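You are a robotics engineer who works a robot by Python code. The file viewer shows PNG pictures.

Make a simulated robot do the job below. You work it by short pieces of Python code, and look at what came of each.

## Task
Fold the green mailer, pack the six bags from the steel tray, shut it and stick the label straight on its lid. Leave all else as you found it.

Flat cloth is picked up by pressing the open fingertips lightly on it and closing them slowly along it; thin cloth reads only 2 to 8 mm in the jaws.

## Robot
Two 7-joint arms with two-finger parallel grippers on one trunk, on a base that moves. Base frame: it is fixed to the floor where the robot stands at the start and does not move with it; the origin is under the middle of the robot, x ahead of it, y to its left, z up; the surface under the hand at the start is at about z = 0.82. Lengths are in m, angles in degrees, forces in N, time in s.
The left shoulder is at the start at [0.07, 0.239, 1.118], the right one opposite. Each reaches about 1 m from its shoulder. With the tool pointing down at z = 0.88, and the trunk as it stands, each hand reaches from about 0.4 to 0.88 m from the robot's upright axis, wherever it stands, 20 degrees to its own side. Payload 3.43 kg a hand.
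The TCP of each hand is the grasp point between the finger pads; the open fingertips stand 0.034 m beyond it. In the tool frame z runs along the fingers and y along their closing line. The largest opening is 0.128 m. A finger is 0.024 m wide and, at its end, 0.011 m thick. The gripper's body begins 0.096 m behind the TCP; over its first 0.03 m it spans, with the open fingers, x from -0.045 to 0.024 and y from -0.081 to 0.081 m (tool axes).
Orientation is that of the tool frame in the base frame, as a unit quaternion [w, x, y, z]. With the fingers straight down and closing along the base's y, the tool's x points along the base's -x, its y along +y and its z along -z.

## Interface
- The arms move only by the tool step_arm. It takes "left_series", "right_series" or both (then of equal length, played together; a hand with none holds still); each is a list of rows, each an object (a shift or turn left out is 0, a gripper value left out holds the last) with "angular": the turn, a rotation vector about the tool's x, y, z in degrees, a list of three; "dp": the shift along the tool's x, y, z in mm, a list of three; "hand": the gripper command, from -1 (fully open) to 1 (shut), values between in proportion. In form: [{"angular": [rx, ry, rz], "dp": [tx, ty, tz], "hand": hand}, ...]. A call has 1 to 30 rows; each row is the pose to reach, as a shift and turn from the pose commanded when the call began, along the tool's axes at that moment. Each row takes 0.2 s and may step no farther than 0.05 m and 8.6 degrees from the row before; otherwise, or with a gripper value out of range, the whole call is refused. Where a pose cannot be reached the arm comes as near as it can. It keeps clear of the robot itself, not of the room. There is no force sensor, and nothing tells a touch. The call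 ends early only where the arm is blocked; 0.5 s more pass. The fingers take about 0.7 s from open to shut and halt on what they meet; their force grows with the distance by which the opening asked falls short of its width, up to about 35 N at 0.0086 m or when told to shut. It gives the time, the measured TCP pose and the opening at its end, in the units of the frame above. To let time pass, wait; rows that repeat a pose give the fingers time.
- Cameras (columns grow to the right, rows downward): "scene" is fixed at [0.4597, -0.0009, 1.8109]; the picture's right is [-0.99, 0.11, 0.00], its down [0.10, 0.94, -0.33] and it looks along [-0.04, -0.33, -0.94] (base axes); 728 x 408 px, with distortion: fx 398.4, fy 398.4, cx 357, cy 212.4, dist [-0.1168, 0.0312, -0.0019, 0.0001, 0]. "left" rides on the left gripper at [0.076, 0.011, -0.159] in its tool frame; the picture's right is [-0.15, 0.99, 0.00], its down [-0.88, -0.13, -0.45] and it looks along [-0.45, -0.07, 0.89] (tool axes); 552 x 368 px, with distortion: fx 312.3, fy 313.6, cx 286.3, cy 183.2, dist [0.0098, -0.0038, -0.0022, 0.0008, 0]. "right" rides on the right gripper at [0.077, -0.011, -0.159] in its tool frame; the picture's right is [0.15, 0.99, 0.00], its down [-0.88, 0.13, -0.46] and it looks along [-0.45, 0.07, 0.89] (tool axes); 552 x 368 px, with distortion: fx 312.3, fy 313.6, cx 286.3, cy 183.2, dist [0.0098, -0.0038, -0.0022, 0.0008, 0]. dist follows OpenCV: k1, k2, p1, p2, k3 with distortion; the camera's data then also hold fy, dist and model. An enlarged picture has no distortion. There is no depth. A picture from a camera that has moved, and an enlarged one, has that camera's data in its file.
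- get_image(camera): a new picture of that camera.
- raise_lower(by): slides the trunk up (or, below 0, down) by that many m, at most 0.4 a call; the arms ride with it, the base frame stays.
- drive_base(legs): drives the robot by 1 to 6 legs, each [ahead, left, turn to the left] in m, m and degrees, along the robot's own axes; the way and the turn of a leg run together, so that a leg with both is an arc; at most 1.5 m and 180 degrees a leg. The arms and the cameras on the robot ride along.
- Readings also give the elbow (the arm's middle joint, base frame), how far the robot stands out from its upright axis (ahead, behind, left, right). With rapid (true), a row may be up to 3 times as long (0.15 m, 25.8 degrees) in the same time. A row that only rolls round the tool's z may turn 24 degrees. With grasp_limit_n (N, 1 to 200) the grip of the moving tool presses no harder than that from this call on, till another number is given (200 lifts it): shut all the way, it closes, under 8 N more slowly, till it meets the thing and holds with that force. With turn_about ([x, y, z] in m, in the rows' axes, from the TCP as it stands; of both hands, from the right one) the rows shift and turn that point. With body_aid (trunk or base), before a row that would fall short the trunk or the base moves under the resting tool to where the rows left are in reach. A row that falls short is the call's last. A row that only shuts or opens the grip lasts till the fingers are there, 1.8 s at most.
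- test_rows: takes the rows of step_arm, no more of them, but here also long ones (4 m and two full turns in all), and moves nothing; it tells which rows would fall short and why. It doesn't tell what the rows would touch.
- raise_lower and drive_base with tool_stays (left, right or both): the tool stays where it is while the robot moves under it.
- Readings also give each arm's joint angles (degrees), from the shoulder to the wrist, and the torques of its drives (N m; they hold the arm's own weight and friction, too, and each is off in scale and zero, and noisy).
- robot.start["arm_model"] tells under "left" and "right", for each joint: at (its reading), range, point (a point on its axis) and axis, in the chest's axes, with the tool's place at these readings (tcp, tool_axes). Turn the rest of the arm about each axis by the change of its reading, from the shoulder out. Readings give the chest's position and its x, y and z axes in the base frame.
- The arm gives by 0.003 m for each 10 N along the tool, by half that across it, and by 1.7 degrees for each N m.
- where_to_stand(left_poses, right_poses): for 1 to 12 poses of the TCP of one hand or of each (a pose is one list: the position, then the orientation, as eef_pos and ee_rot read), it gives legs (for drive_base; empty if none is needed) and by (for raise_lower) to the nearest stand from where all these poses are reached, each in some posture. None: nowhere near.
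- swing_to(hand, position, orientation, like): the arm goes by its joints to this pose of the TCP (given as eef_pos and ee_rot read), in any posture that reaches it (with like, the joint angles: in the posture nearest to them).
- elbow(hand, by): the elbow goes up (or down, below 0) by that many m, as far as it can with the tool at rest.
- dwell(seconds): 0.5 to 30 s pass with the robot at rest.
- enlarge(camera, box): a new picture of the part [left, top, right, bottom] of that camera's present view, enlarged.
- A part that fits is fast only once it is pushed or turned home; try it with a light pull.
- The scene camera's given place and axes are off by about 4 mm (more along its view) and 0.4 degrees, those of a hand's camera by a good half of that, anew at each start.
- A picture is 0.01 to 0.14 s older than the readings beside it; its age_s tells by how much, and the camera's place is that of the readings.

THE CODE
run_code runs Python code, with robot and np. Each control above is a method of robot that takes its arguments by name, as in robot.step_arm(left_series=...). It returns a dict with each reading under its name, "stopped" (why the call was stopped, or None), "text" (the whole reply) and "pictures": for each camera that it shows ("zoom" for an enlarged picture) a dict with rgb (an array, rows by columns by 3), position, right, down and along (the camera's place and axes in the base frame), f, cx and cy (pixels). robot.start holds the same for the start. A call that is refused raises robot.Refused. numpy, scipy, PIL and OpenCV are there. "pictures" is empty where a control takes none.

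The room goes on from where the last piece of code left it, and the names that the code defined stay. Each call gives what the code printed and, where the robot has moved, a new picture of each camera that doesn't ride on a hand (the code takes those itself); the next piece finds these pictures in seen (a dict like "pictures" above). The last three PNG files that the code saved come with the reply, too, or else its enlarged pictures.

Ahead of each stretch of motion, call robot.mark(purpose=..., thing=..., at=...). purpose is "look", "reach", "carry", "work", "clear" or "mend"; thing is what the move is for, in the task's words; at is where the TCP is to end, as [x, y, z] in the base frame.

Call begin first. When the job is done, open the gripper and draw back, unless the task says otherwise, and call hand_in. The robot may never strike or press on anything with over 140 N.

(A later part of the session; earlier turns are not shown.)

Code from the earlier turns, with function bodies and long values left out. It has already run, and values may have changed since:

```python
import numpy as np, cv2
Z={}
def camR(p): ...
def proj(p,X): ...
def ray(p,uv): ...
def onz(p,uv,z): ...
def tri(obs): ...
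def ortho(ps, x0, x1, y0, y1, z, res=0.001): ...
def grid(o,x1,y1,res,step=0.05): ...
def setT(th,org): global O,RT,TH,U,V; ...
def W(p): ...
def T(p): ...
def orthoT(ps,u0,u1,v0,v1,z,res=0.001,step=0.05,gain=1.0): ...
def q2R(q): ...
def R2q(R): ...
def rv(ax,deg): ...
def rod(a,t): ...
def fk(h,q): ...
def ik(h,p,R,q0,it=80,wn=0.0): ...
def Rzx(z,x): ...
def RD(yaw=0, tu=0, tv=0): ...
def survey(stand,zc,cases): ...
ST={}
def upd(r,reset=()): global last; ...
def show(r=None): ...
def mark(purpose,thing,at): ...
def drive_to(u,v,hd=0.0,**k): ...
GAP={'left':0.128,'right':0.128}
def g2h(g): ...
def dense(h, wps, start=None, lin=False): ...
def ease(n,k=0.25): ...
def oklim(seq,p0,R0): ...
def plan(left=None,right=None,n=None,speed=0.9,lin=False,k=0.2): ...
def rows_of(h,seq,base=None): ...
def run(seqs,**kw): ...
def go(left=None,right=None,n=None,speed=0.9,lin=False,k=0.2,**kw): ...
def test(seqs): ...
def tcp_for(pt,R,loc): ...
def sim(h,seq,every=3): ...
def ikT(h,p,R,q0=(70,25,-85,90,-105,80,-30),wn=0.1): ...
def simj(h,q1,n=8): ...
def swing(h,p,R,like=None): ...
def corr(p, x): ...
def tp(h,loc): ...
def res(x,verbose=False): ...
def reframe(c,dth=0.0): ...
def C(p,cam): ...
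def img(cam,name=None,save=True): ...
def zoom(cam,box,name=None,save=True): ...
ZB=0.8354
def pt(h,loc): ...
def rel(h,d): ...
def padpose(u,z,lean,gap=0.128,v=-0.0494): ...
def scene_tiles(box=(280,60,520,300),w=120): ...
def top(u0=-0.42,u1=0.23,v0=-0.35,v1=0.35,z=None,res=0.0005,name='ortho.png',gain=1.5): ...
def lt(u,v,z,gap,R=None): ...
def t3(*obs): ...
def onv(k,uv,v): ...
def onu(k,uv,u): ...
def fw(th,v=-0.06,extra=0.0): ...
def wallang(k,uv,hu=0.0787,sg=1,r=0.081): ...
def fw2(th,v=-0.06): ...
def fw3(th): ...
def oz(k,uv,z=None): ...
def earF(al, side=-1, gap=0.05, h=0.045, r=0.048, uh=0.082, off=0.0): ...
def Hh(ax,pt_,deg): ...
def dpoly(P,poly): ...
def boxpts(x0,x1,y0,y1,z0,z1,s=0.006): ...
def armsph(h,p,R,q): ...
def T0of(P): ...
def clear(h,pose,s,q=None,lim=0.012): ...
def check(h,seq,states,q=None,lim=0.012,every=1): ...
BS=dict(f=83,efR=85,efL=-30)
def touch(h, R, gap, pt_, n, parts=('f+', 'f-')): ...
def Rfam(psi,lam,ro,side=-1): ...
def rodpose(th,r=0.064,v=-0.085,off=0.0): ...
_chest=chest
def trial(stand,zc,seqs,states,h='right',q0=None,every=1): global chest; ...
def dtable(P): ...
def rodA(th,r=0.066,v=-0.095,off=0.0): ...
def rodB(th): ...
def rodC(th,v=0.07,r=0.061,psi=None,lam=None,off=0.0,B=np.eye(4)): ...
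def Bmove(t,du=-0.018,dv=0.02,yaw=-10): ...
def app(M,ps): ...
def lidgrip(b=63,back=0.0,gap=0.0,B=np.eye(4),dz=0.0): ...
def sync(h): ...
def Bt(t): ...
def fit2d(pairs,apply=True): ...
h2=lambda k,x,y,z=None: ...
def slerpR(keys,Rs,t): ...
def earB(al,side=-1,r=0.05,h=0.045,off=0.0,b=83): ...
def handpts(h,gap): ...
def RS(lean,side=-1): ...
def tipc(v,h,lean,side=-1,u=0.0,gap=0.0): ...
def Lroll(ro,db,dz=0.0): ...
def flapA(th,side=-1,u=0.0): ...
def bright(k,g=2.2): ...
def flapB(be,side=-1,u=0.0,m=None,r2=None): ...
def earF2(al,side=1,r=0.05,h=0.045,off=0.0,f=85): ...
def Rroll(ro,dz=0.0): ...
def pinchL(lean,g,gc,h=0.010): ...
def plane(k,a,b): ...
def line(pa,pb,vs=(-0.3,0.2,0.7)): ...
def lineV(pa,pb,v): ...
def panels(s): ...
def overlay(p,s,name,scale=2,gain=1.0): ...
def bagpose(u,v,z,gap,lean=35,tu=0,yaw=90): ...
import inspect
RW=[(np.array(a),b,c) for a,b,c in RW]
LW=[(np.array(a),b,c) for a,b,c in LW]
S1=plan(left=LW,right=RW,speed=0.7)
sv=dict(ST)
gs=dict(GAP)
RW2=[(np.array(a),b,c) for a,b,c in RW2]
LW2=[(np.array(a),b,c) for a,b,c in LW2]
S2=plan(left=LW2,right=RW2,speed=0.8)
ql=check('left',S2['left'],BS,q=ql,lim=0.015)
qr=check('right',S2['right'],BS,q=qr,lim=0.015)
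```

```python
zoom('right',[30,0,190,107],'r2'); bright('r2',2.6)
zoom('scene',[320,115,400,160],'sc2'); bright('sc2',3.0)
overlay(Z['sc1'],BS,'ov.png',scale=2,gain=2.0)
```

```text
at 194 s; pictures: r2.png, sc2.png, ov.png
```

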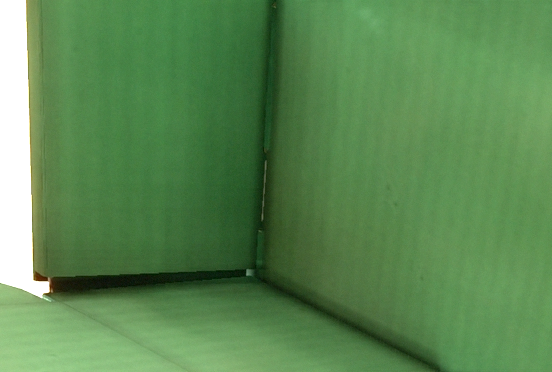

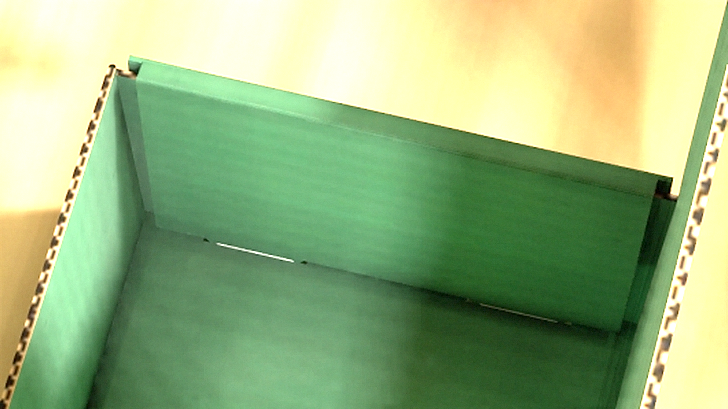

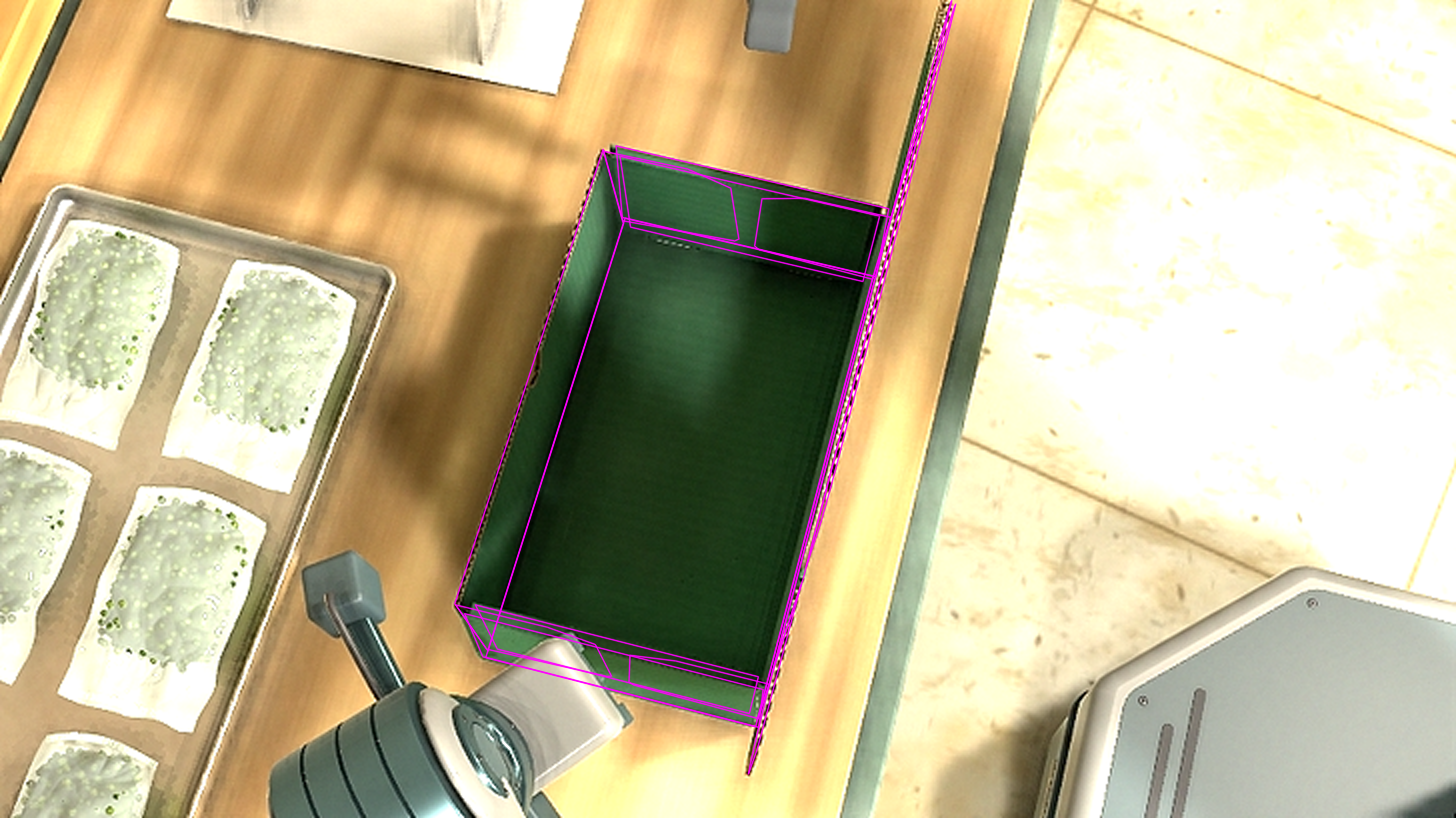

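```python
zoom('right',[62,0,152,90],'r2'); bright('r2',3.0)
overlay(Z['r2'],BS,'ov.png',scale=2,gain=3.0)
print(Z['r2']['rgb'].shape)
```

```text
(372, 552, 3)
at 194 s; pictures: r2.png, ov.png
```

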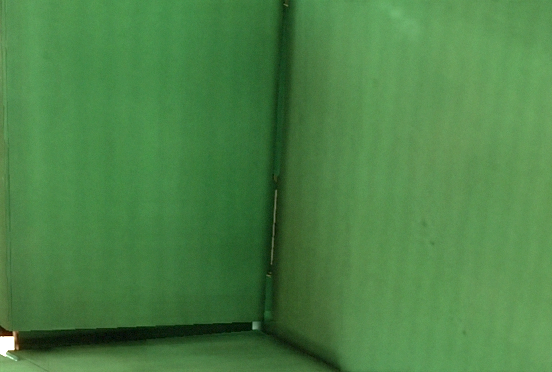

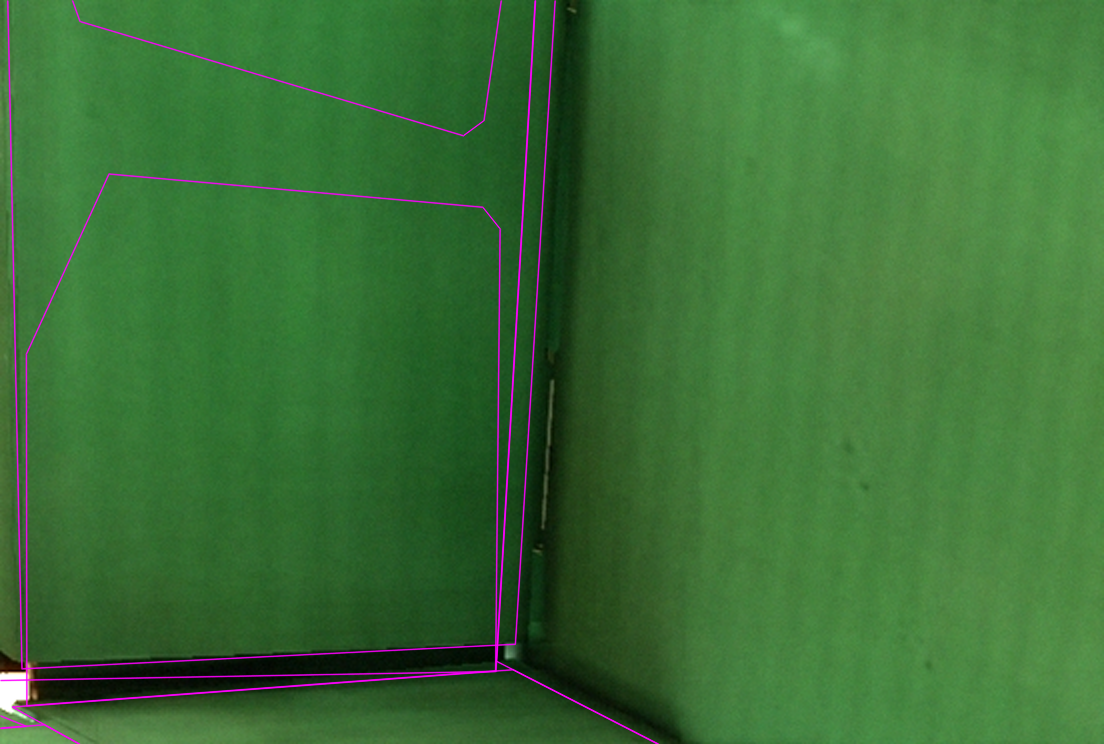

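```python
LW2=[(np.array((-0.005,0.25,0.945)),RD(90,0,37),0.08)]
S2=plan(left=LW2,right=RW2,speed=0.9)
ql=check('left',S2['left'],BS,lim=0.02,every=2); qr=check('right',S2['right'],BS,lim=0.02,every=3)
for f in (0.25,0.5,0.75,1):
    d=np.array([0.216,0.084,0])*f
    for h,w,q in (('left',LW2,ql),('right',RW2,qr)):
        chest=lambda:(np.array([-0.616,-0.004,1.276])+d,np.eye(3))
        print(f,h,clear(h,(w[-1][0]+d,w[-1][1],w[-1][2]),BS,q,0.04)[1])
chest=_chest
print(last.keys()); print(last['text'])
```

```text
l 0 [0.019 0.217 0.974] [ 80  47 -88  94 -83  70   2] 
l 2 [0.015 0.223 0.968] [ 78  50 -87  95 -82  68  -8] 
l 4 [0.01  0.229 0.963] [ 76  52 -85  96 -80  65 -20] 
l 6 [0.005 0.236 0.957] [ 74  53 -83  95 -78  64 -33] 
l 8 [0.    0.242 0.952] [ 71  55 -81  94 -74  63 -47] 
l 10 [-0.004  0.248  0.946] [ 69  55 -80  93 -71  63 -60] 
l 11 [-0.005  0.25   0.945] [ 68  56 -79  92 -70  63 -63] 
r 0 [ 0.003 -0.226  1.015] [  99   47 -111   96  -66   59   26] 
r 3 [-0.017 -0.29   1.047] [ 104   53 -111  100  -69   67    8] 
r 6 [-0.055 -0.336  1.078] [ 109   58 -111  106  -73   76   -9] 
r 9 [-0.116 -0.37   1.108] [ 115   64 -111  116  -77   85  -22] 
r 11 [-0.15 -0.38  1.12] [ 118   67 -110  123  -78   89  -27] 
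0.25 left []
0.25 right []
0.5 left []
0.5 right []
0.75 left ['arm2/SHELF:47']
0.75 right []
1 left ['arm2/SHELF:24']
1 right []
dict_keys(['stopped', 'text', 'time', 'left_eef_pos', 'left_ee_rot', 'left_finger_gap', 'left_joint angles', 'left_joint torques', 'left_elbow', 'right_eef_pos', 'right_ee_rot', 'right_finger_gap', 'right_joint angles', 'right_joint torques', 'right_elbow', "left joints allow a turn about the tool's z of", "right joints allow a turn about the tool's z of", 'trunk travel left (down, up)', 'robot x, y, heading', 'stands out', 'chest position', 'chest axes', 'pictures'])
time: 193.9
left_eef_pos: [0.5225, -0.2101, 0.9733]
left_ee_rot: [0.171, 0.848, -0.501, 0.028]
left_finger_gap: 0.0601
left_joint angles: [81.0, 47.2, -88.1, 94.4, -82.7, 71.1, 5.0]
left_joint torques: [19.93, 5.54, 9.07, -1.42, 0.19, -0.63, 0.22]
left_elbow: [0.395, 0.1706, 1.2276]
right_eef_pos: [0.3538, -0.608, 1.01]
right_ee_rot: [-0.207, 0.972, -0.093, 0.057]
right_finger_gap: 0.0318
right_joint angles: [99.3, 46.2, -111.4, 97.0, -66.1, 57.1, 30.2]
right_joint torques: [25.84, -1.6, 5.72, 0.13, 0.0, -0.64, -0.21]
right_elbow: [0.0102, -0.8171, 1.3159]
left joints allow a turn about the tool's z of: [170.0, -170.0]
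right joints allow a turn about the tool's z of: [160.0, -200.0]
trunk travel left (down, up): [-0.753, 0.187]
robot x, y, heading: [-0.1565, -0.1842, -21.6]
stands out: [0.728, 0.299, 0.606, 0.611]
chest position: [-0.1495, -0.1883, 1.2756]
chest axes: [[0.9297, -0.3683, -0.0044], [0.3683, 0.9297, 0.0], [0.0041, -0.0016, 1.0]]
at 194 s; pictures: none, as the robot has not moved
```

```python
mark('reach','bags in the steel tray',(0.211,0.334,0.945))
r=run(S2); show()
if not r['stopped']:
    r=drive_to(-0.40,0.08); show(); print(r['text'][:300])
img('left','l1'); zoom('scene',[90,120,330,400],'sc1')
```

```text
left T [-0.0061  0.2505  0.9436] err mm [-1.1  0.5 -1.4] rot err [0.1 0.2 0. ] gap 0.08 q [68.5, 55.9, -79.4, 92.9, -69.8, 63.0, -62.5] tau [18.65, 7.94, 9.2, -0.82, 0.29, -0.51, 0.27] elb [-0.3   0.57  1.18]
right T [-0.1494 -0.3798  1.1219] err mm [0.6 0.2 1.9] rot err [-0.  -0.  -0.2] gap 0.0397 q [118.5, 67.1, -110.1, 123.1, -77.8, 89.4, -26.3] tau [16.59, -7.97, 4.67, -1.2, -0.19, -0.23, -0.24] elb [-0.38 -0.63  1.36]
t 197.3 stopped None base [-0.1565, -0.1842, -21.6] chest [-0.615 -0.004  1.273]
left T [0.2091 0.3436 0.9436] err mm [0. 0. 0.] rot err [0. 0. 0.] gap 0.08 q [68.5, 56.0, -79.4, 93.2, -70.0, 62.8, -62.4] tau [17.79, 8.44, 9.14, -0.79, 0.46, -0.52, 0.19] elb [-0.09  0.66  1.18]
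right T [ 0.0732 -0.2864  1.1211] err mm [0. 0. 0.] rot err [0. 0. 0.] gap 0.0397 q [118.4, 67.1, -110.1, 123.0, -77.7, 89.4, -26.8] tau [16.3, -7.95, 4.85, -1.27, -0.16, -0.18, -0.28] elb [-0.15 -0.54  1.35]
t 200.1 stopped None base [0.0768, -0.1818, -20.6] chest [-0.398  0.08   1.272]
time: 200.1
left_eef_pos: [0.7445, -0.1574, 0.9436]
left_ee_rot: [-0.259, -0.543, 0.778, -0.182]
left_finger_gap: 0.08
left_joint angles: [68.5, 56.0, -79.4, 93.2, -70.0, 62.8, -62.4]
left_joint torques: [17.79, 8.44, 9.14, -0.79, 0.46, -0.52, 0.19]
left_elbow: [0.5824, 0.242, 1.182]
right_eef_pos:
at 200 s; pictures: scene, l1.png, sc1.png
```

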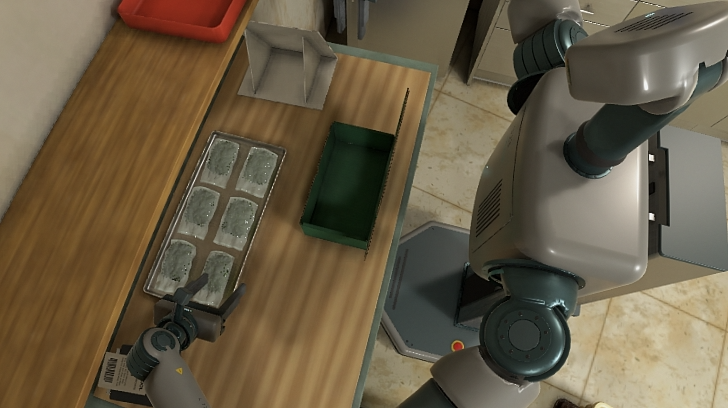

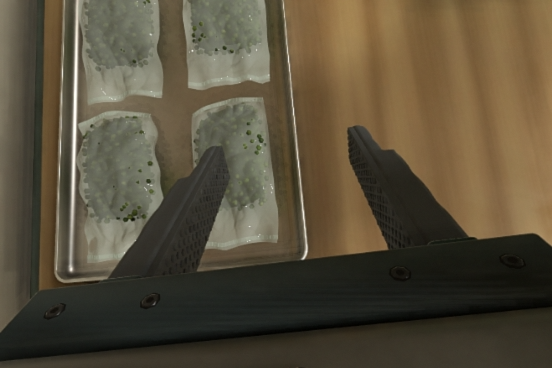

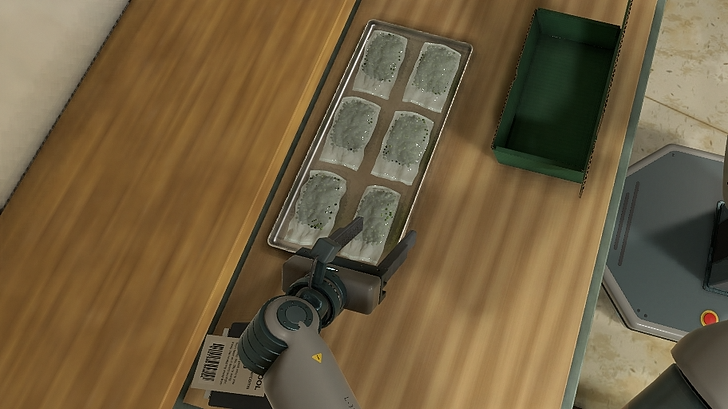

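```python
zoom('left',[150,0,330,120],'l2'); bright('l2',1.5)
zoom('scene',[200,190,280,260],'sc2'); bright('sc2',1.4)
zoom('left',[60,90,320,290],'l3'); bright('l3',1.5)
```

```text
at 200 s; pictures: l2.png, sc2.png, l3.png
```

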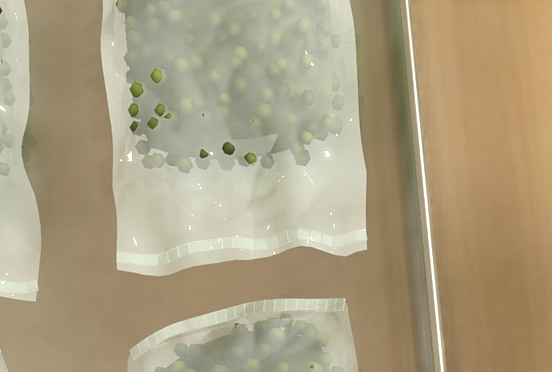

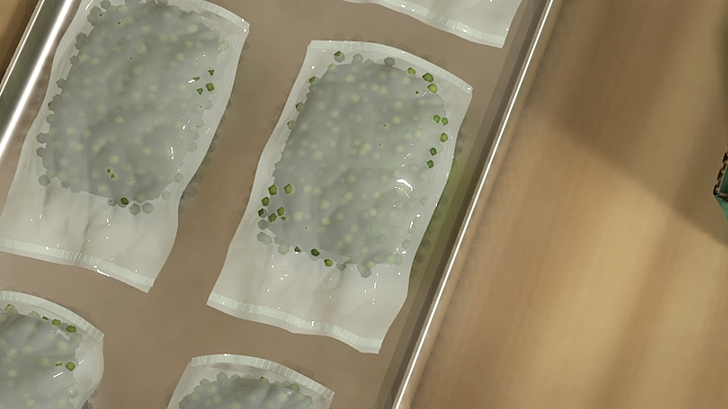

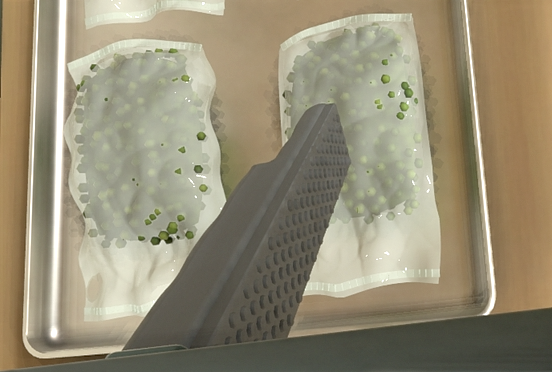

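```python
for a,b in [((157,75),(288,188)),((137,89),(273,189)),((160,109),(281,211)),((152,123),(272,216)),((229,148),(315,252)),((250,158),(328,262)),((117,270),(207,303)),((367,249),(378,353)),((347,299),(334,392)),((129,352),(192,358))]:
    t3(('l2',*a),('sc2',*b))
print('near-left bag outline from the left camera')
for uv in [(279,45),(412,13),(440,282),(307,293),(288,100),(422,95),(420,200),(350,30),(375,222)]:
    print(uv,np.round(oz('l3',uv,0.845),4))
print('far-left bag')
for uv in [(67,65),(202,43),(85,320),(80,180),(210,180),(130,50),(140,245)]:
    print(uv,np.round(oz('l3',uv,0.845),4))
print('rim',[np.round(oz('l3',uv,0.853),4) for uv in [(478,100),(492,280),(33,100),(25,330),(60,356),(470,316)]])
```

```text
[0.2793 0.1733 0.8589] h mm 23.5 [0.9 0.9]
[0.2867 0.1748 0.856 ] h mm 20.6 [0.9 0.9]
[0.2795 0.1835 0.8569] h mm 21.5 [1. 1.]
[0.2831 0.1862 0.8549] h mm 19.5 [0.8 0.8]
[0.2605 0.196  0.8512] h mm 15.8 [0.8 0.8]
[0.255  0.198  0.8476] h mm 12.2 [0.9 0.9]
[0.2991 0.2289 0.8474] h mm 12.0 [0.9 0.9]
[0.2222 0.2295 0.8398] h mm 4.4 [0.8 0.8]
[0.228  0.2532 0.8572] h mm 21.8 [0.5 0.5]
[0.3    0.2522 0.8386] h mm 3.2 [0.8 0.8]
near-left bag outline from the left camera
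(279, 45) [0.2989 0.2542 0.845 ]
(412, 13) [0.2301 0.2466 0.845 ]
(440, 282) [0.2286 0.3792 0.845 ]
(307, 293) [0.2913 0.3782 0.845 ]
(288, 100) [0.2957 0.2836 0.845 ]
(422, 95) [0.2289 0.2894 0.845 ]
(420, 200) [0.2344 0.3404 0.845 ]
(350, 30) [0.2621 0.2512 0.845 ]
(375, 222) [0.2567 0.3485 0.845 ]
far-left bag
(67, 65) [0.4123 0.2499 0.845 ]
(202, 43) [0.3392 0.2477 0.845 ]
(85, 320) [0.4009 0.3804 0.845 ]
(80, 180) [0.4044 0.3117 0.845 ]
(210, 180) [0.3369 0.3193 0.845 ]
(130, 50) [0.3779 0.2463 0.845 ]
(140, 245) [0.373  0.3474 0.845 ]
rim [array([0.202 , 0.2977, 0.853 ]), array([0.2045, 0.3805, 0.853 ]), array([0.4238, 0.2698, 0.853 ]), array([0.4246, 0.3822, 0.853 ]), array([0.407 , 0.3955, 0.853 ]), array([0.2158, 0.395 , 0.853 ])]
at 200 s; pictures: none, as the robot has not moved
```

```python
def along(ps,d,gap=None): return (ps[0]+ps[1][:,2]*d,ps[1],ps[2] if gap is None else gap)
G=bagpose(0.264,0.293,0.837,0.078)
Wp=[along((G[0]+[-0.004,-0.008,0],G[1],0.078),-0.045),G]
S=plan(left=Wp,speed=0.6)
check('left',S['left'],BS,lim=0.035)
P=G[0]+np.vstack([handpts('left',0.078)[k] for k in ('f+','f-')])@G[1].T
print(P[:,2].min(),P[P[:,2]<0.855][:,0].min(),P[P[:,2]<0.855][:,0].max())
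```

```text
l 0 [0.229 0.34  0.935] [ 69  53 -80  88 -70  64 -64] arm2/SHELF:31
l 1 [0.249 0.335 0.921] [ 69  49 -80  82 -70  65 -67] arm2/SHELF:43
l 2 [0.26  0.327 0.905] [ 68  47 -80  79 -71  64 -68] 
l 3 [0.263 0.318 0.885] [ 67  45 -81  77 -72  63 -69] f+/table:17 f-/table:17
l 4 [0.264 0.309 0.867] [ 66  44 -81  76 -72  62 -69] f+/table:-1 f-/table:-1
0.8324113885091916 0.21500000000000002 0.313
at 200 s; pictures: none, as the robot has not moved
```

```python
G=bagpose(0.264,0.294,0.8405,0.078)
Wp=[along((G[0]+[-0.004,-0.008,0],G[1],0.078),-0.045),G]
mark('reach','bag 1',G[0])
r=go(left=Wp,speed=0.6); show()
img('left','l1'); bright('l1',1.5)
r=run({'left':[(G[0],G[1],0.0)]},grasp_limit_n=8); show()
img('left','l2'); bright('l2',1.5)
zoom('scene',[150,220,270,330],'sc1')
```

```text
left T [0.2618 0.3096 0.8719] err mm [-2.2 -0.6  1.3] rot err [-0.1 -0.1 -0. ] gap 0.078 q [65.4, 44.5, -80.2, 77.8, -72.4, 62.2, -68.5] tau [19.6, 8.04, 8.12, 0.72, 0.31, -0.55, 0.33] elb [-0.03  0.6   1.14]
right T [ 0.0731 -0.2866  1.1212] err mm [-0.2 -0.2  0.1] rot err [0.  0.  0.2] gap 0.0397 q [118.4, 67.2, -110.1, 123.1, -77.7, 89.5, -26.8] tau [16.44, -7.08, 4.76, -1.08, -0.24, -0.25, -0.27] elb [-0.16 -0.54  1.36]
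t 201.7 stopped None base [0.0768, -0.1818, -20.6] chest [-0.398  0.08   1.272]
left T [0.262  0.3098 0.8719] err mm [-2.  -0.5  1.3] rot err [-0.2 -0.2  0.2] gap 0.017 q [65.2, 44.7, -80.1, 78.1, -72.7, 61.8, -68.2] tau [18.9, 7.9, 7.85, 0.38, 0.33, -0.17, 0.18] elb [-0.03  0.6   1.14]
right T [ 0.073  -0.2867  1.121 ] err mm [-0.2 -0.3 -0.1] rot err [0. 0. 0.] gap 0.0397 q [118.4, 67.1, -110.1, 123.1, -77.7, 89.5, -26.8] tau [17.01, -7.32, 4.79, -0.96, -0.23, -0.22, -0.24] elb [-0.16 -0.54  1.36]
t 207.3 stopped None base [0.0768, -0.1818, -20.6] chest [-0.398  0.08   1.272]
at 208 s; pictures: scene, l1.png, l2.png, sc1.png
```

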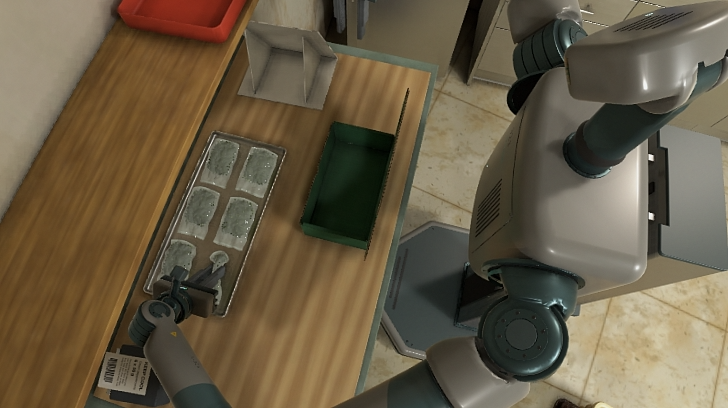

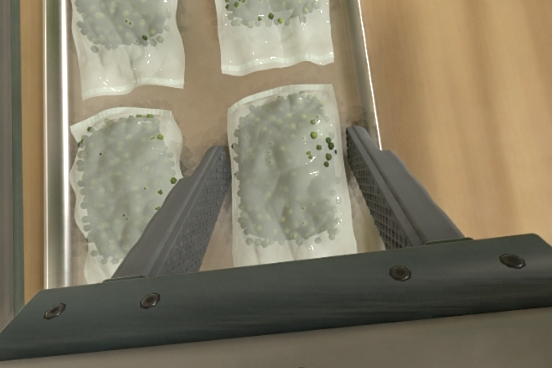

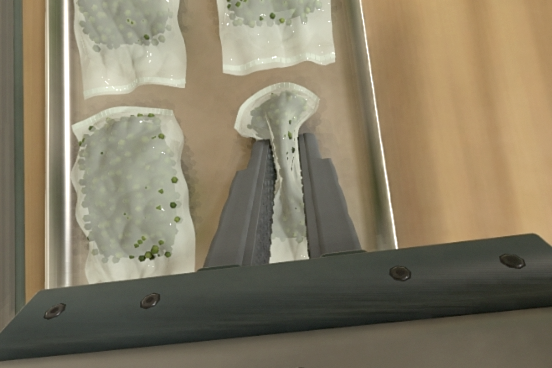

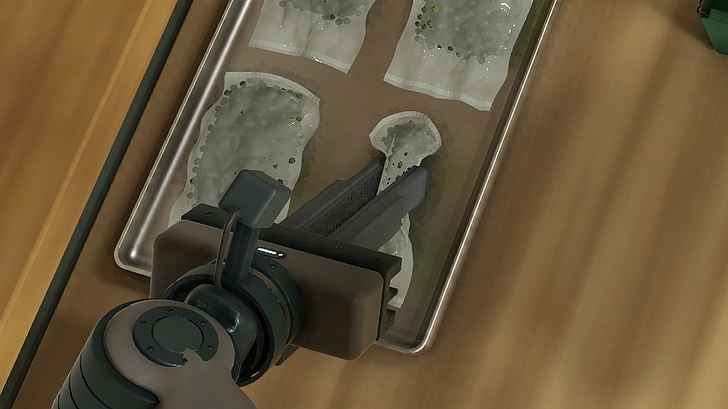

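```python
def place_pose(u,v,h,lean=18,tu=3,gap=0.0,yaw=90): return bagpose(u,v,ZB+h,gap,lean,tu,yaw)
Pp=place_pose(0.0,-0.068,0.014)
def carry(G,Pp,hi=0.15):
    p=G[0]; top_=(Pp[0]+[0.006,0.012,ZB+hi+0.032-Pp[0][2]],Pp[1],0.0)
    w=[(p+[-0.004,0,0.03],G[1],0.0)]
    if p[0]>0.3: w.append((np.array([0.285,p[1]-0.003,0.925]),RD(90,-8,35),0.0))
    f=lambda a:p[1]+(top_[0][1]-p[1])*a
    w+=[(np.array([0.215,f(0.1),0.955]),RD(90,-12,33),0.0),(np.array([0.12,f(0.45),1.015]),RD(90,-7,26),0.0),top_]
    return w
Wc=carry(G,Pp)
S=plan(left=Wc,speed=0.7)
q=check('left',[(a,b,0.017) for a,b,c in S['left']],BS,lim=0.03)
print(clear('left',(Pp[0],Pp[1],0.07),BS,q,0.02))
```

```text
l 0 [0.263 0.31  0.885] [ 66  44 -80  78 -72  63 -68] f+/table:17 f-/table:17
l 1 [0.258 0.31  0.906] [ 68  46 -80  82 -73  63 -65] 
l 2 [0.242 0.298 0.931] [ 69  50 -81  93 -80  57 -54] arm2/SHELF:31
l 3 [0.219 0.278 0.952] [ 71  53 -83 104 -89  53 -41] arm2/SHELF:28
l 4 [0.2   0.258 0.968] [ 73  52 -84 109 -93  54 -34] arm2/SHELF:27
l 5 [0.181 0.235 0.984] [ 75  51 -84 113 -96  57 -27] arm2/SHELF:29
l 6 [0.162 0.21  0.998] [ 77  49 -85 117 -97  60 -20] arm2/SHELF:38
l 7 [0.143 0.183 1.009] [ 79  46 -85 120 -99  63 -14] 
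l 8 [0.125 0.155 1.015] [  80   42  -85  122 -100   65   -8] 
l 9 [0.107 0.129 1.016] [  81   38  -86  123 -101   67   -3] 
l 10 [0.09  0.101 1.016] [  81   34  -87  124 -101   69    2] 
l 11 [0.073 0.073 1.017] [  82   29  -87  124 -101   71    6] 
l 12 [0.056 0.044 1.017] [  82   24  -87  123 -101   72   10] 
l 13 [0.04  0.014 1.017] [  83   19  -88  122 -100   74   13] 
l 14 [ 0.025 -0.016  1.017] [  83   14  -88  120 -100   75   16] 
l 15 [ 0.014 -0.037  1.017] [ 83  10 -88 118 -99  75  17] body/tuck:29
l 16 [ 0.008 -0.049  1.017] [ 83   8 -88 117 -98  76  18] body/tuck:24
(array([  71.9297,    7.0629,  -98.0699,  110.8334, -112.3407,   69.0464,   15.326 ]), ['f+/base:14', 'f+/table:16', 'f-/base:10', 'f-/table:12', 'body/lid:11'])
at 208 s; pictures: none, as the robot has not moved
```

```python
mark('carry','bag 1 into the mailer',Pp[0])
r=run(S); show()
img('left','l1'); bright('l1',1.7)
zoom('scene',[280,90,440,270],'sc1'); bright('sc1',1.7)
img('right','r1'); bright('r1',1.6)
```

```text
left T [ 0.0059 -0.0499  1.0191] err mm [-1.9 -0.6  1.7] rot err [ 0.2  0.3 -0.2] gap 0.0097 q [83.5, 8.6, -87.7, 117.7, -97.9, 76.1, 18.3] tau [19.54, 3.21, 9.22, -0.83, -0.02, -0.77, 0.24] elb [0.09 0.35 1.22]
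right T [ 0.0737 -0.2882  1.1219] err mm [ 0.5 -1.8  0.8] rot err [0.  0.  0.2] gap 0.0397 q [118.7, 67.0, -109.9, 123.0, -77.4, 89.7, -26.6] tau [16.56, -7.29, 4.72, -1.09, -0.22, -0.24, -0.27] elb [-0.15 -0.54  1.36]
t 212.5 stopped None base [0.0768, -0.1818, -20.6] chest [-0.398  0.078  1.27 ]
at 214 s; pictures: scene, l1.png, sc1.png, r1.png
```

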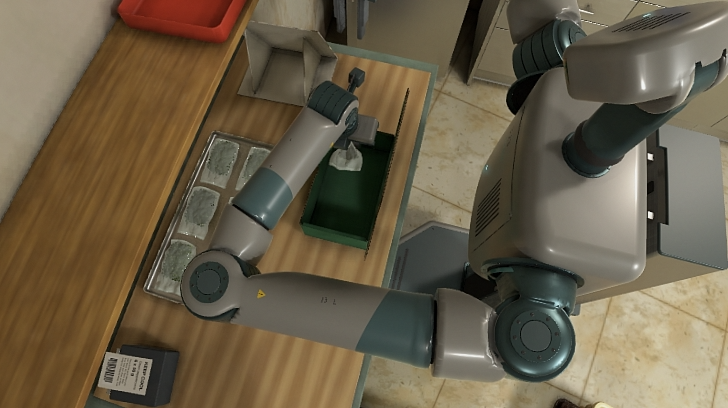

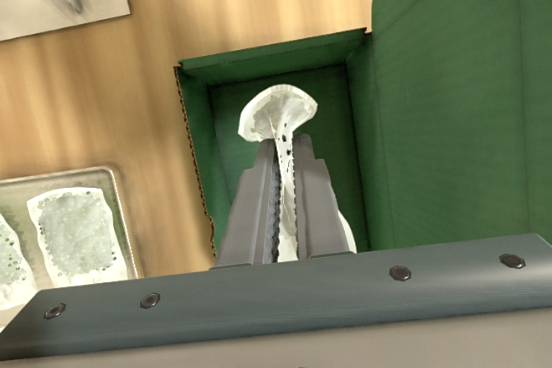

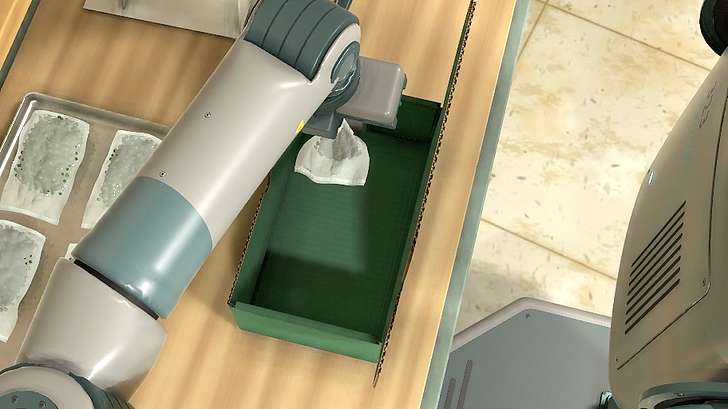

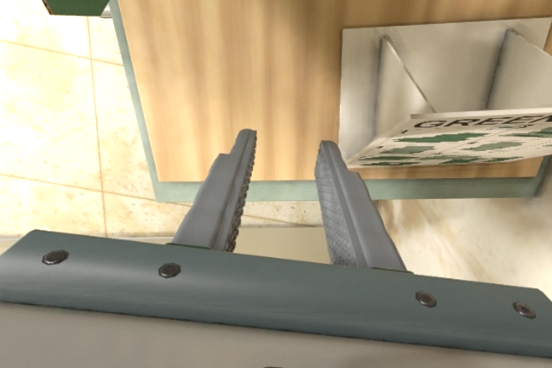

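```python
Pp=place_pose(-0.006,-0.067,0.016,tu=6)
S=plan(left=[(Pp[0]+[0.004,0.008,0.06],Pp[1],0.0),Pp],speed=0.6)
check('left',[(a,b,0.017) for a,b,c in S['left']],BS,lim=0.012)
mark('carry','bag 1 into the mailer',Pp[0])
r=run(S)
mark('clear','bag 1',Pp[0]+[0.01,0.02,0.1])
r=run({'left':[(Pp[0],Pp[1],0.078)]}); show()
r=go(left=[(Pp[0]+[0.006,0.012,0.05],Pp[1],0.078),(Pp[0]+[0.02,0.035,0.105],RD(90,3,20),0.078)],speed=0.8); show()
img('left','l1'); bright('l1',1.7)
zoom('scene',[280,90,440,270],'sc1'); bright('sc1',1.7)
```

```text
l 0 [ 0.006 -0.05   1.001] [ 82   9 -89 117 -99  75  17] 
l 1 [ 0.004 -0.051  0.976] [  79    9  -91  116 -101   74   16] 
l 2 [ 0.002 -0.052  0.951] [  77    9  -92  114 -102   72   14] 
l 3 [ 0.    -0.054  0.926] [  75    8  -94  113 -105   71   14] 
l 4 [-0.001 -0.058  0.901] [  73    8  -96  111 -107   70   13] 
l 5 [-0.002 -0.06   0.885] [  72    8  -97  110 -109   69   13] 
left T [-0.0038 -0.0621  0.884 ] err mm [-1.3 -1.8 -0.8] rot err [ 0.1  0.1 -0.1] gap 0.0785 q [71.4, 7.5, -97.0, 110.7, -109.1, 69.1, 13.1] tau [19.43, 1.86, 8.93, 0.85, 0.06, -0.79, 0.18] elb [0.07 0.35 1.13]
right T [ 0.0735 -0.2884  1.1218] err mm [ 0.3 -2.   0.7] rot err [0. 0. 0.] gap 0.0397 q [118.4, 67.0, -110.1, 123.1, -77.7, 89.4, -26.6] tau [16.86, -7.26, 4.78, -0.99, -0.24, -0.23, -0.26] elb [-0.15 -0.54  1.36]
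t 217.7 stopped None base [0.0768, -0.1818, -20.6] chest [-0.398  0.078  1.272]
left T [ 0.0168 -0.028   0.9911] err mm [-0.8 -2.6  1.3] rot err [ 0.2  0.3 -0.1] gap 0.0785 q [80.7, 13.1, -89.8, 119.3, -101.2, 72.7, 15.5] tau [20.19, 2.12, 9.19, -1.06, 0.11, -0.65, 0.16] elb [0.09 0.38 1.2 ]
right T [ 0.0736 -0.2883  1.122 ] err mm [ 0.4 -1.9  0.9] rot err [0. 0. 0.] gap 0.0397 q [118.6, 67.0, -110.0, 123.0, -77.5, 89.6, -26.7] tau [16.3, -6.92, 4.75, -1.34, -0.28, -0.18, -0.27] elb [-0.15 -0.54  1.36]
t 219.3 stopped None base [0.0768, -0.1818, -20.6] chest [-0.398  0.08   1.271]
at 219 s; pictures: scene, l1.png, sc1.png
```

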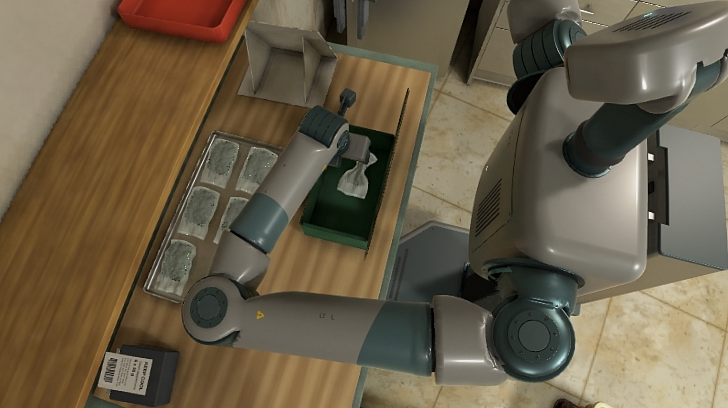

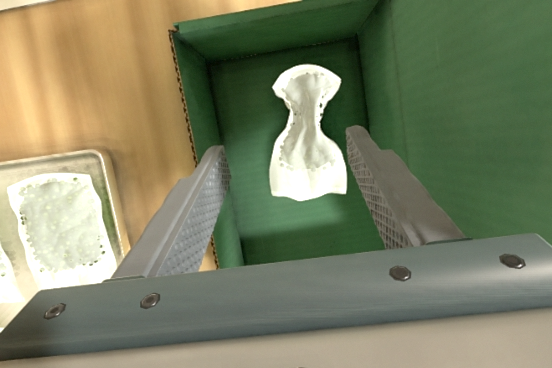

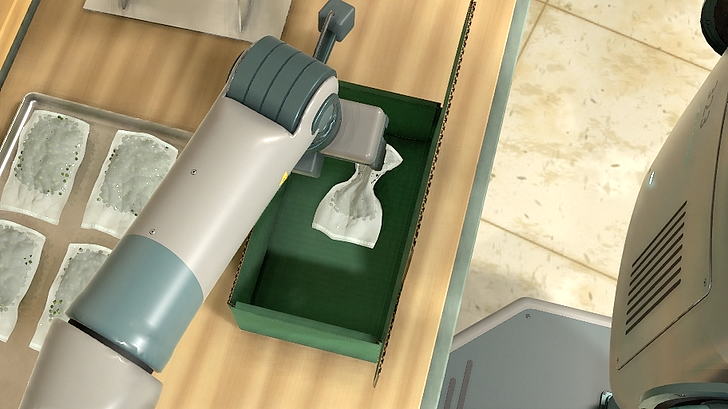

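```python
zoom('left',[205,50,405,210],'l2'); bright('l2',1.3)
zoom('scene',[325,145,395,205],'sc2'); bright('sc2',1.3)
```

```text
at 219 s; pictures: l2.png, sc2.png
```

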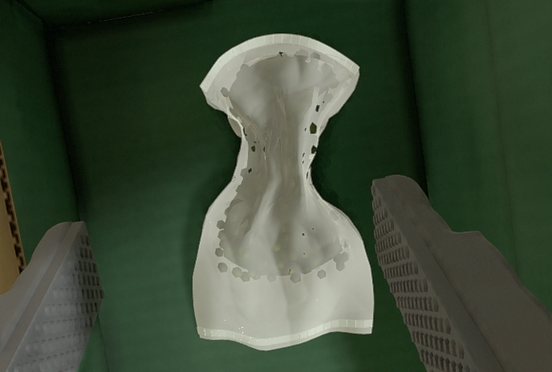

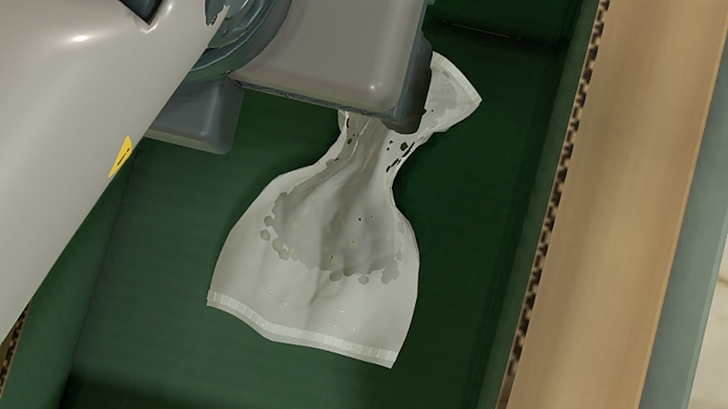

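```python
for a,b in [((359,68),(481,100)),((372,333),(392,368)),((198,337),(207,304)),((314,150),(404,146)),((304,235),(359,218)),((254,147),(351,144)),((251,171),(335,160)),((295,276),(336,277)),((313,130),(414,144))]:
    t3(('l2',*a),('sc2',*b))
for uv in [(275,35),(200,87),(359,68),(240,160),(318,160)]: print(uv,np.round(oz('l2',uv,0.85),4))
```

```text
[-0.0477 -0.0982  0.8511] h mm 15.7 [0.6 0.6]
[-0.0408  0.0154  0.8377] h mm 2.3 [0.4 0.4]
[0.0369 0.0057 0.8316] h mm -3.8 [0.4 0.4]
[-0.0239 -0.0677  0.8576] h mm 22.2 [0.4 0.4]
[-0.0148 -0.0338  0.8572] h mm 21.8 [0.5 0.5]
[-0.0008 -0.075   0.8328] h mm -2.6 [0.3 0.3]
[ 0.0026 -0.0644  0.8378] h mm 2.4 [0.6 0.6]
[-0.0102 -0.0157  0.8379] h mm 2.5 [0.3 0.3]
[-0.0263 -0.0771  0.8423] h mm 6.9 [0.7 0.7]
(275, 35) [-0.0157 -0.1172  0.85  ]
(200, 87) [ 0.0183 -0.1013  0.85  ]
(359, 68) [-0.0484 -0.0987  0.85  ]
(240, 160) [ 0.0064 -0.0691  0.85  ]
(318, 160) [-0.0262 -0.0641  0.85  ]
at 219 s; pictures: none, as the robot has not moved
```

```python
BG={2:(0.260,0.143),3:(0.256,-0.008),4:(0.370,0.292),5:(0.367,0.142),6:(0.364,-0.008)}
def reach(G,first=None):
    p=ST['left'][0]; g=G[0]; w=[]
    if p[2]<0.96: w.append((p+ST['left'][1][:,2]*-0.055,ST['left'][1],GAP['left']))
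    f=lambda a:p[1]+0.015+(g[1]+0.02-p[1]-0.015)*a
    if p[2]<0.96: w.append((np.array([max(p[0],0)+0.035,f(0.15),0.985]),RD(90,3,21),max(GAP['left'],0.055)))
    w+=[(np.array([0.125,f(0.55),0.985]),RD(90,-6,28),0.078)]
    if g[0]>0.3: w+=[(np.array([0.215,f(0.9),0.945]),RD(90,-12,34),0.078),(np.array([0.305,f(1.0),0.918]),RD(90,-6,35),0.078)]
    else: w+=[(np.array([0.205,f(0.93),0.94]),RD(90,-7,34),0.078)]
    w+=[(g+[-0.006,0.012,0.032],G[1],0.078),G]
    return w
def carry(G,Pp,g=0.022):
    p=G[0]; q=Pp[0]; up=-Pp[1][:,2]*0.5+np.array([0,0,0.5])
    w=[(p+[-0.004,0,0.028],G[1],g)]
    if p[0]>0.3: w.append((np.array([0.295,p[1]-0.003,0.922]),RD(90,-8,35),g))
    f=lambda a:p[1]+(q[1]+0.012-p[1])*a
    w+=[(np.array([0.215,f(0.12),0.952]),RD(90,-12,33),g),(np.array([0.125,f(0.55),1.0]),RD(90,-6,27),g)]
    t=q+up*(0.985-q[2])/up[2]; t[0]=max(t[0],0.03)
    w+=[(t,slerpR(RD(90,0,22),Pp[1],0.6),g),(q+up*0.04,Pp[1],g),(q,Pp[1],g)]
    return w
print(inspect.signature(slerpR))
def sim(ws,q=None,lim=0.02,speed=0.8,every=1):
    sv=dict(ST); gs=dict(GAP); out=[]
    try:
        for w in ws:
            S=plan(left=w,speed=speed); out.append(S); q=np.array(last['left_joint angles']) if q is None else q
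            for i,ps in enumerate(S['left']):
                q,o=clear('left',ps,BS,q,lim)
                if o: print(i,np.round(ps[0],3),np.round(q).astype(int),' '.join(o))
            print('rows',len(S['left'])); ST['left']=w[-1][:2]; GAP['left']=w[-1][2]
    finally: ST.update(sv); GAP.update(gs)
    return out
G=bagpose(*BG[2],0.8405,0.078); Pp=place_pose(0.014,0.040,0.016,tu=0)
o=sim([reach(G),carry(G,Pp)])
```

```text
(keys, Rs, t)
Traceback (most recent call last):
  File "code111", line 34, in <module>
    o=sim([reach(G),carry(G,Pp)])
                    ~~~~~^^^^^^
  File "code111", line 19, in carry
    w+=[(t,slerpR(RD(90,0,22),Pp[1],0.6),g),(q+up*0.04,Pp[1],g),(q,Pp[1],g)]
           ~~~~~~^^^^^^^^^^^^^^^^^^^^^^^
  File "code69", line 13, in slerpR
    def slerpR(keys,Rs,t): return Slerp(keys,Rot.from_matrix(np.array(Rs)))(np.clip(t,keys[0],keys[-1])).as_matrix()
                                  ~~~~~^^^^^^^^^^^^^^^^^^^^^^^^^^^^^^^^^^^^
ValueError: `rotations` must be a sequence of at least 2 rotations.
at 219 s; pictures: none, as the robot has not moved
```

```python
def mixR(A,B,t): return slerpR([0,1],[A,B],t)
def carry(G,Pp,g=0.022):
    p=G[0]; q=Pp[0]; up=-Pp[1][:,2]*0.5+np.array([0,0,0.5])
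    w=[(p+[-0.004,0,0.028],G[1],g)]
    if p[0]>0.3: w.append((np.array([0.295,p[1]-0.003,0.922]),RD(90,-8,35),g))
    f=lambda a:p[1]+(q[1]+0.012-p[1])*a
    w+=[(np.array([0.215,f(0.12),0.952]),RD(90,-12,33),g),(np.array([0.125,f(0.55),1.0]),RD(90,-6,27),g)]
    t=q+up*(0.985-q[2])/up[2]; t[0]=max(t[0],0.028)
    w+=[(t,mixR(RD(90,0,22),Pp[1],0.6),g),(q+up*0.04,Pp[1],g),(q,Pp[1],g)]
    return w
o=sim([reach(G),carry(G,Pp)])
```

```text
10 [0.26  0.159 0.871] [ 68  32 -85  81 -80  55 -52] f+/table:3 f-/table:3
rows 11
0 [0.26  0.159 0.875] [ 68  32 -85  81 -80  56 -51] f+/table:7 f-/table:7
1 [0.258 0.159 0.886] [ 69  33 -85  82 -80  56 -50] f+/table:19 f-/table:19
4 [0.204 0.143 0.961] [  77   39  -90  108 -102   52  -18] arm2/SHELF:29
12 [0.014 0.049 0.901] [  75   22  -99  124 -114   68   14] body/lid:19
13 [0.014 0.047 0.885] [  74   22 -100  123 -116   67   14] f+/base:15 f+/table:16 f-/base:15 f-/table:16 body/lid:18
rows 14
at 219 s; pictures: none, as the robot has not moved
```

```python
mark('reach','bag 2',G[0])
r=go(left=reach(G),speed=0.8,grasp_limit_n=15); show()
img('left','l1'); bright('l1',1.5)
r=run({'left':[(G[0],G[1],0.022)]}); show()
img('left','l2'); bright('l2',1.5)
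```

```text
left T [0.2595 0.1565 0.8712] err mm [-0.5 -2.7  0.6] rot err [0.  0.1 0.2] gap 0.0785 q [67.2, 32.5, -83.7, 81.9, -81.6, 56.1, -50.5] tau [21.42, 5.26, 8.65, 0.55, 0.22, -0.77, 0.33] elb [0.01 0.53 1.13]
right T [ 0.0733 -0.2882  1.1221] err mm [ 0.1 -1.8  1. ] rot err [ 0.1 -0.1  0.2] gap 0.0397 q [118.6, 67.2, -110.0, 123.1, -77.6, 89.6, -26.8] tau [16.18, -8.14, 4.6, -1.23, -0.21, -0.3, -0.27] elb [-0.16 -0.54  1.35]
t 222.0 stopped None base [0.0768, -0.1818, -20.6] chest [-0.398  0.08   1.272]
left T [0.2596 0.1566 0.8712] err mm [-0.4 -2.6  0.6] rot err [0.2 0.1 0.2] gap 0.0233 q [67.7, 32.5, -84.7, 81.6, -81.0, 55.6, -50.7] tau [21.36, 4.79, 8.33, 0.03, 0.21, -0.59, 0.3] elb [0.02 0.52 1.13]
right T [ 0.0735 -0.2881  1.122 ] err mm [ 0.3 -1.7  0.9] rot err [0. 0. 0.] gap 0.0397 q [118.4, 67.2, -110.1, 123.1, -77.8, 89.4, -26.8] tau [16.97, -7.56, 4.66, -1.04, -0.23, -0.23, -0.24] elb [-0.16 -0.54  1.36]
t 225.3 stopped None base [0.0768, -0.1818, -20.6] chest [-0.398  0.079  1.273]
at 225 s; pictures: scene, l1.png, l2.png
```

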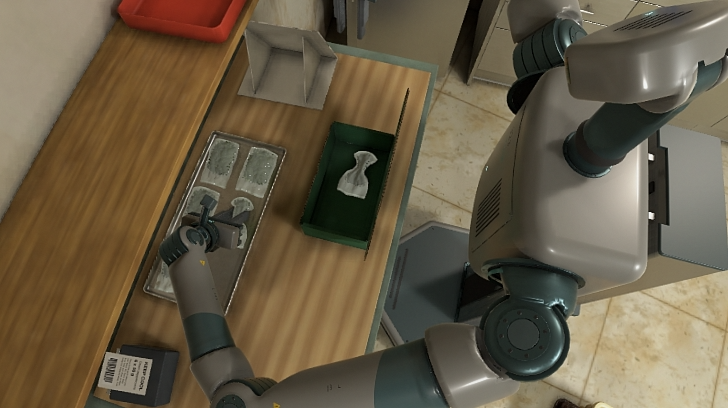

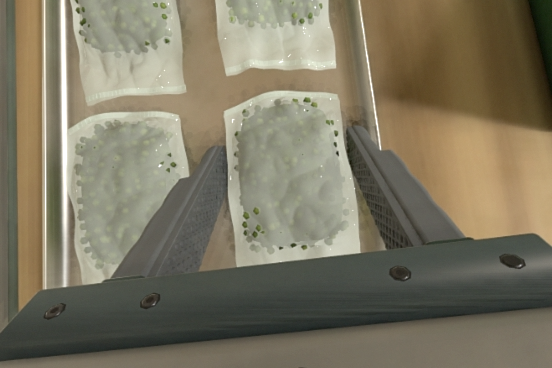

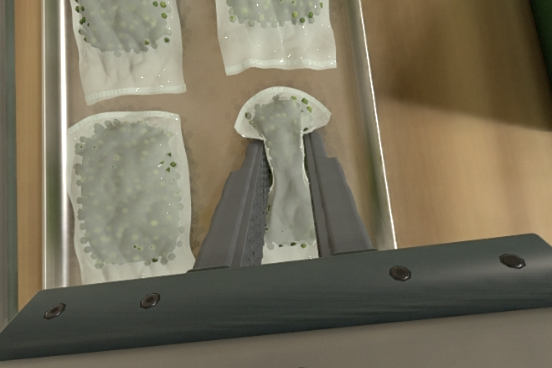

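```python
mark('carry','bag 2 into the mailer',Pp[0])
GAP['left']=0.018
S=plan(left=carry(G,Pp,0.018),speed=0.7)
r=run(S); show()
img('left','l1'); bright('l1',1.7)
if not r['stopped']:
    mark('clear','bag 2',Pp[0]+[0.01,0.02,0.1])
    r=run({'left':[(Pp[0],Pp[1],0.055)]}); show()
    img('left','l2'); bright('l2',1.7)
```

```text
left T [0.0135 0.0467 0.8857] err mm [-0.5 -0.   0.7] rot err [0.2 0.1 0.2] gap 0.0184 q [72.2, 22.4, -98.6, 123.2, -116.4, 69.0, 13.6] tau [18.09, 3.15, 8.05, 1.16, -0.06, -0.72, 0.22] elb [0.05 0.45 1.15]
right T [ 0.0735 -0.2883  1.1218] err mm [ 0.3 -1.9  0.7] rot err [0. 0. 0.] gap 0.0397 q [118.3, 67.1, -110.1, 123.1, -77.8, 89.3, -26.7] tau [17.05, -7.18, 4.73, -0.97, -0.21, -0.22, -0.24] elb [-0.15 -0.54  1.36]
t 228.7 stopped None base [0.0768, -0.1818, -20.6] chest [-0.398  0.078  1.274]
left T [0.0131 0.0463 0.8854] err mm [-0.9 -0.4  0.4] rot err [0.2 0.3 0.2] gap 0.0556 q [72.2, 22.3, -98.6, 123.2, -116.4, 69.0, 13.7] tau [18.68, 2.76, 7.91, 0.79, 0.09, -0.66, 0.39] elb [0.05 0.45 1.15]
right T [ 0.0735 -0.2884  1.1219] err mm [ 0.3 -2.   0.8] rot err [0. 0. 0.] gap 0.0397 q [118.3, 67.1, -110.1, 123.1, -77.8, 89.3, -26.7] tau [16.77, -7.92, 4.71, -0.89, -0.26, -0.22, -0.24] elb [-0.15 -0.54  1.36]
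t 229.4 stopped None base [0.0768, -0.1818, -20.6] chest [-0.398  0.078  1.274]
at 230 s; pictures: scene, l1.png, l2.png
```

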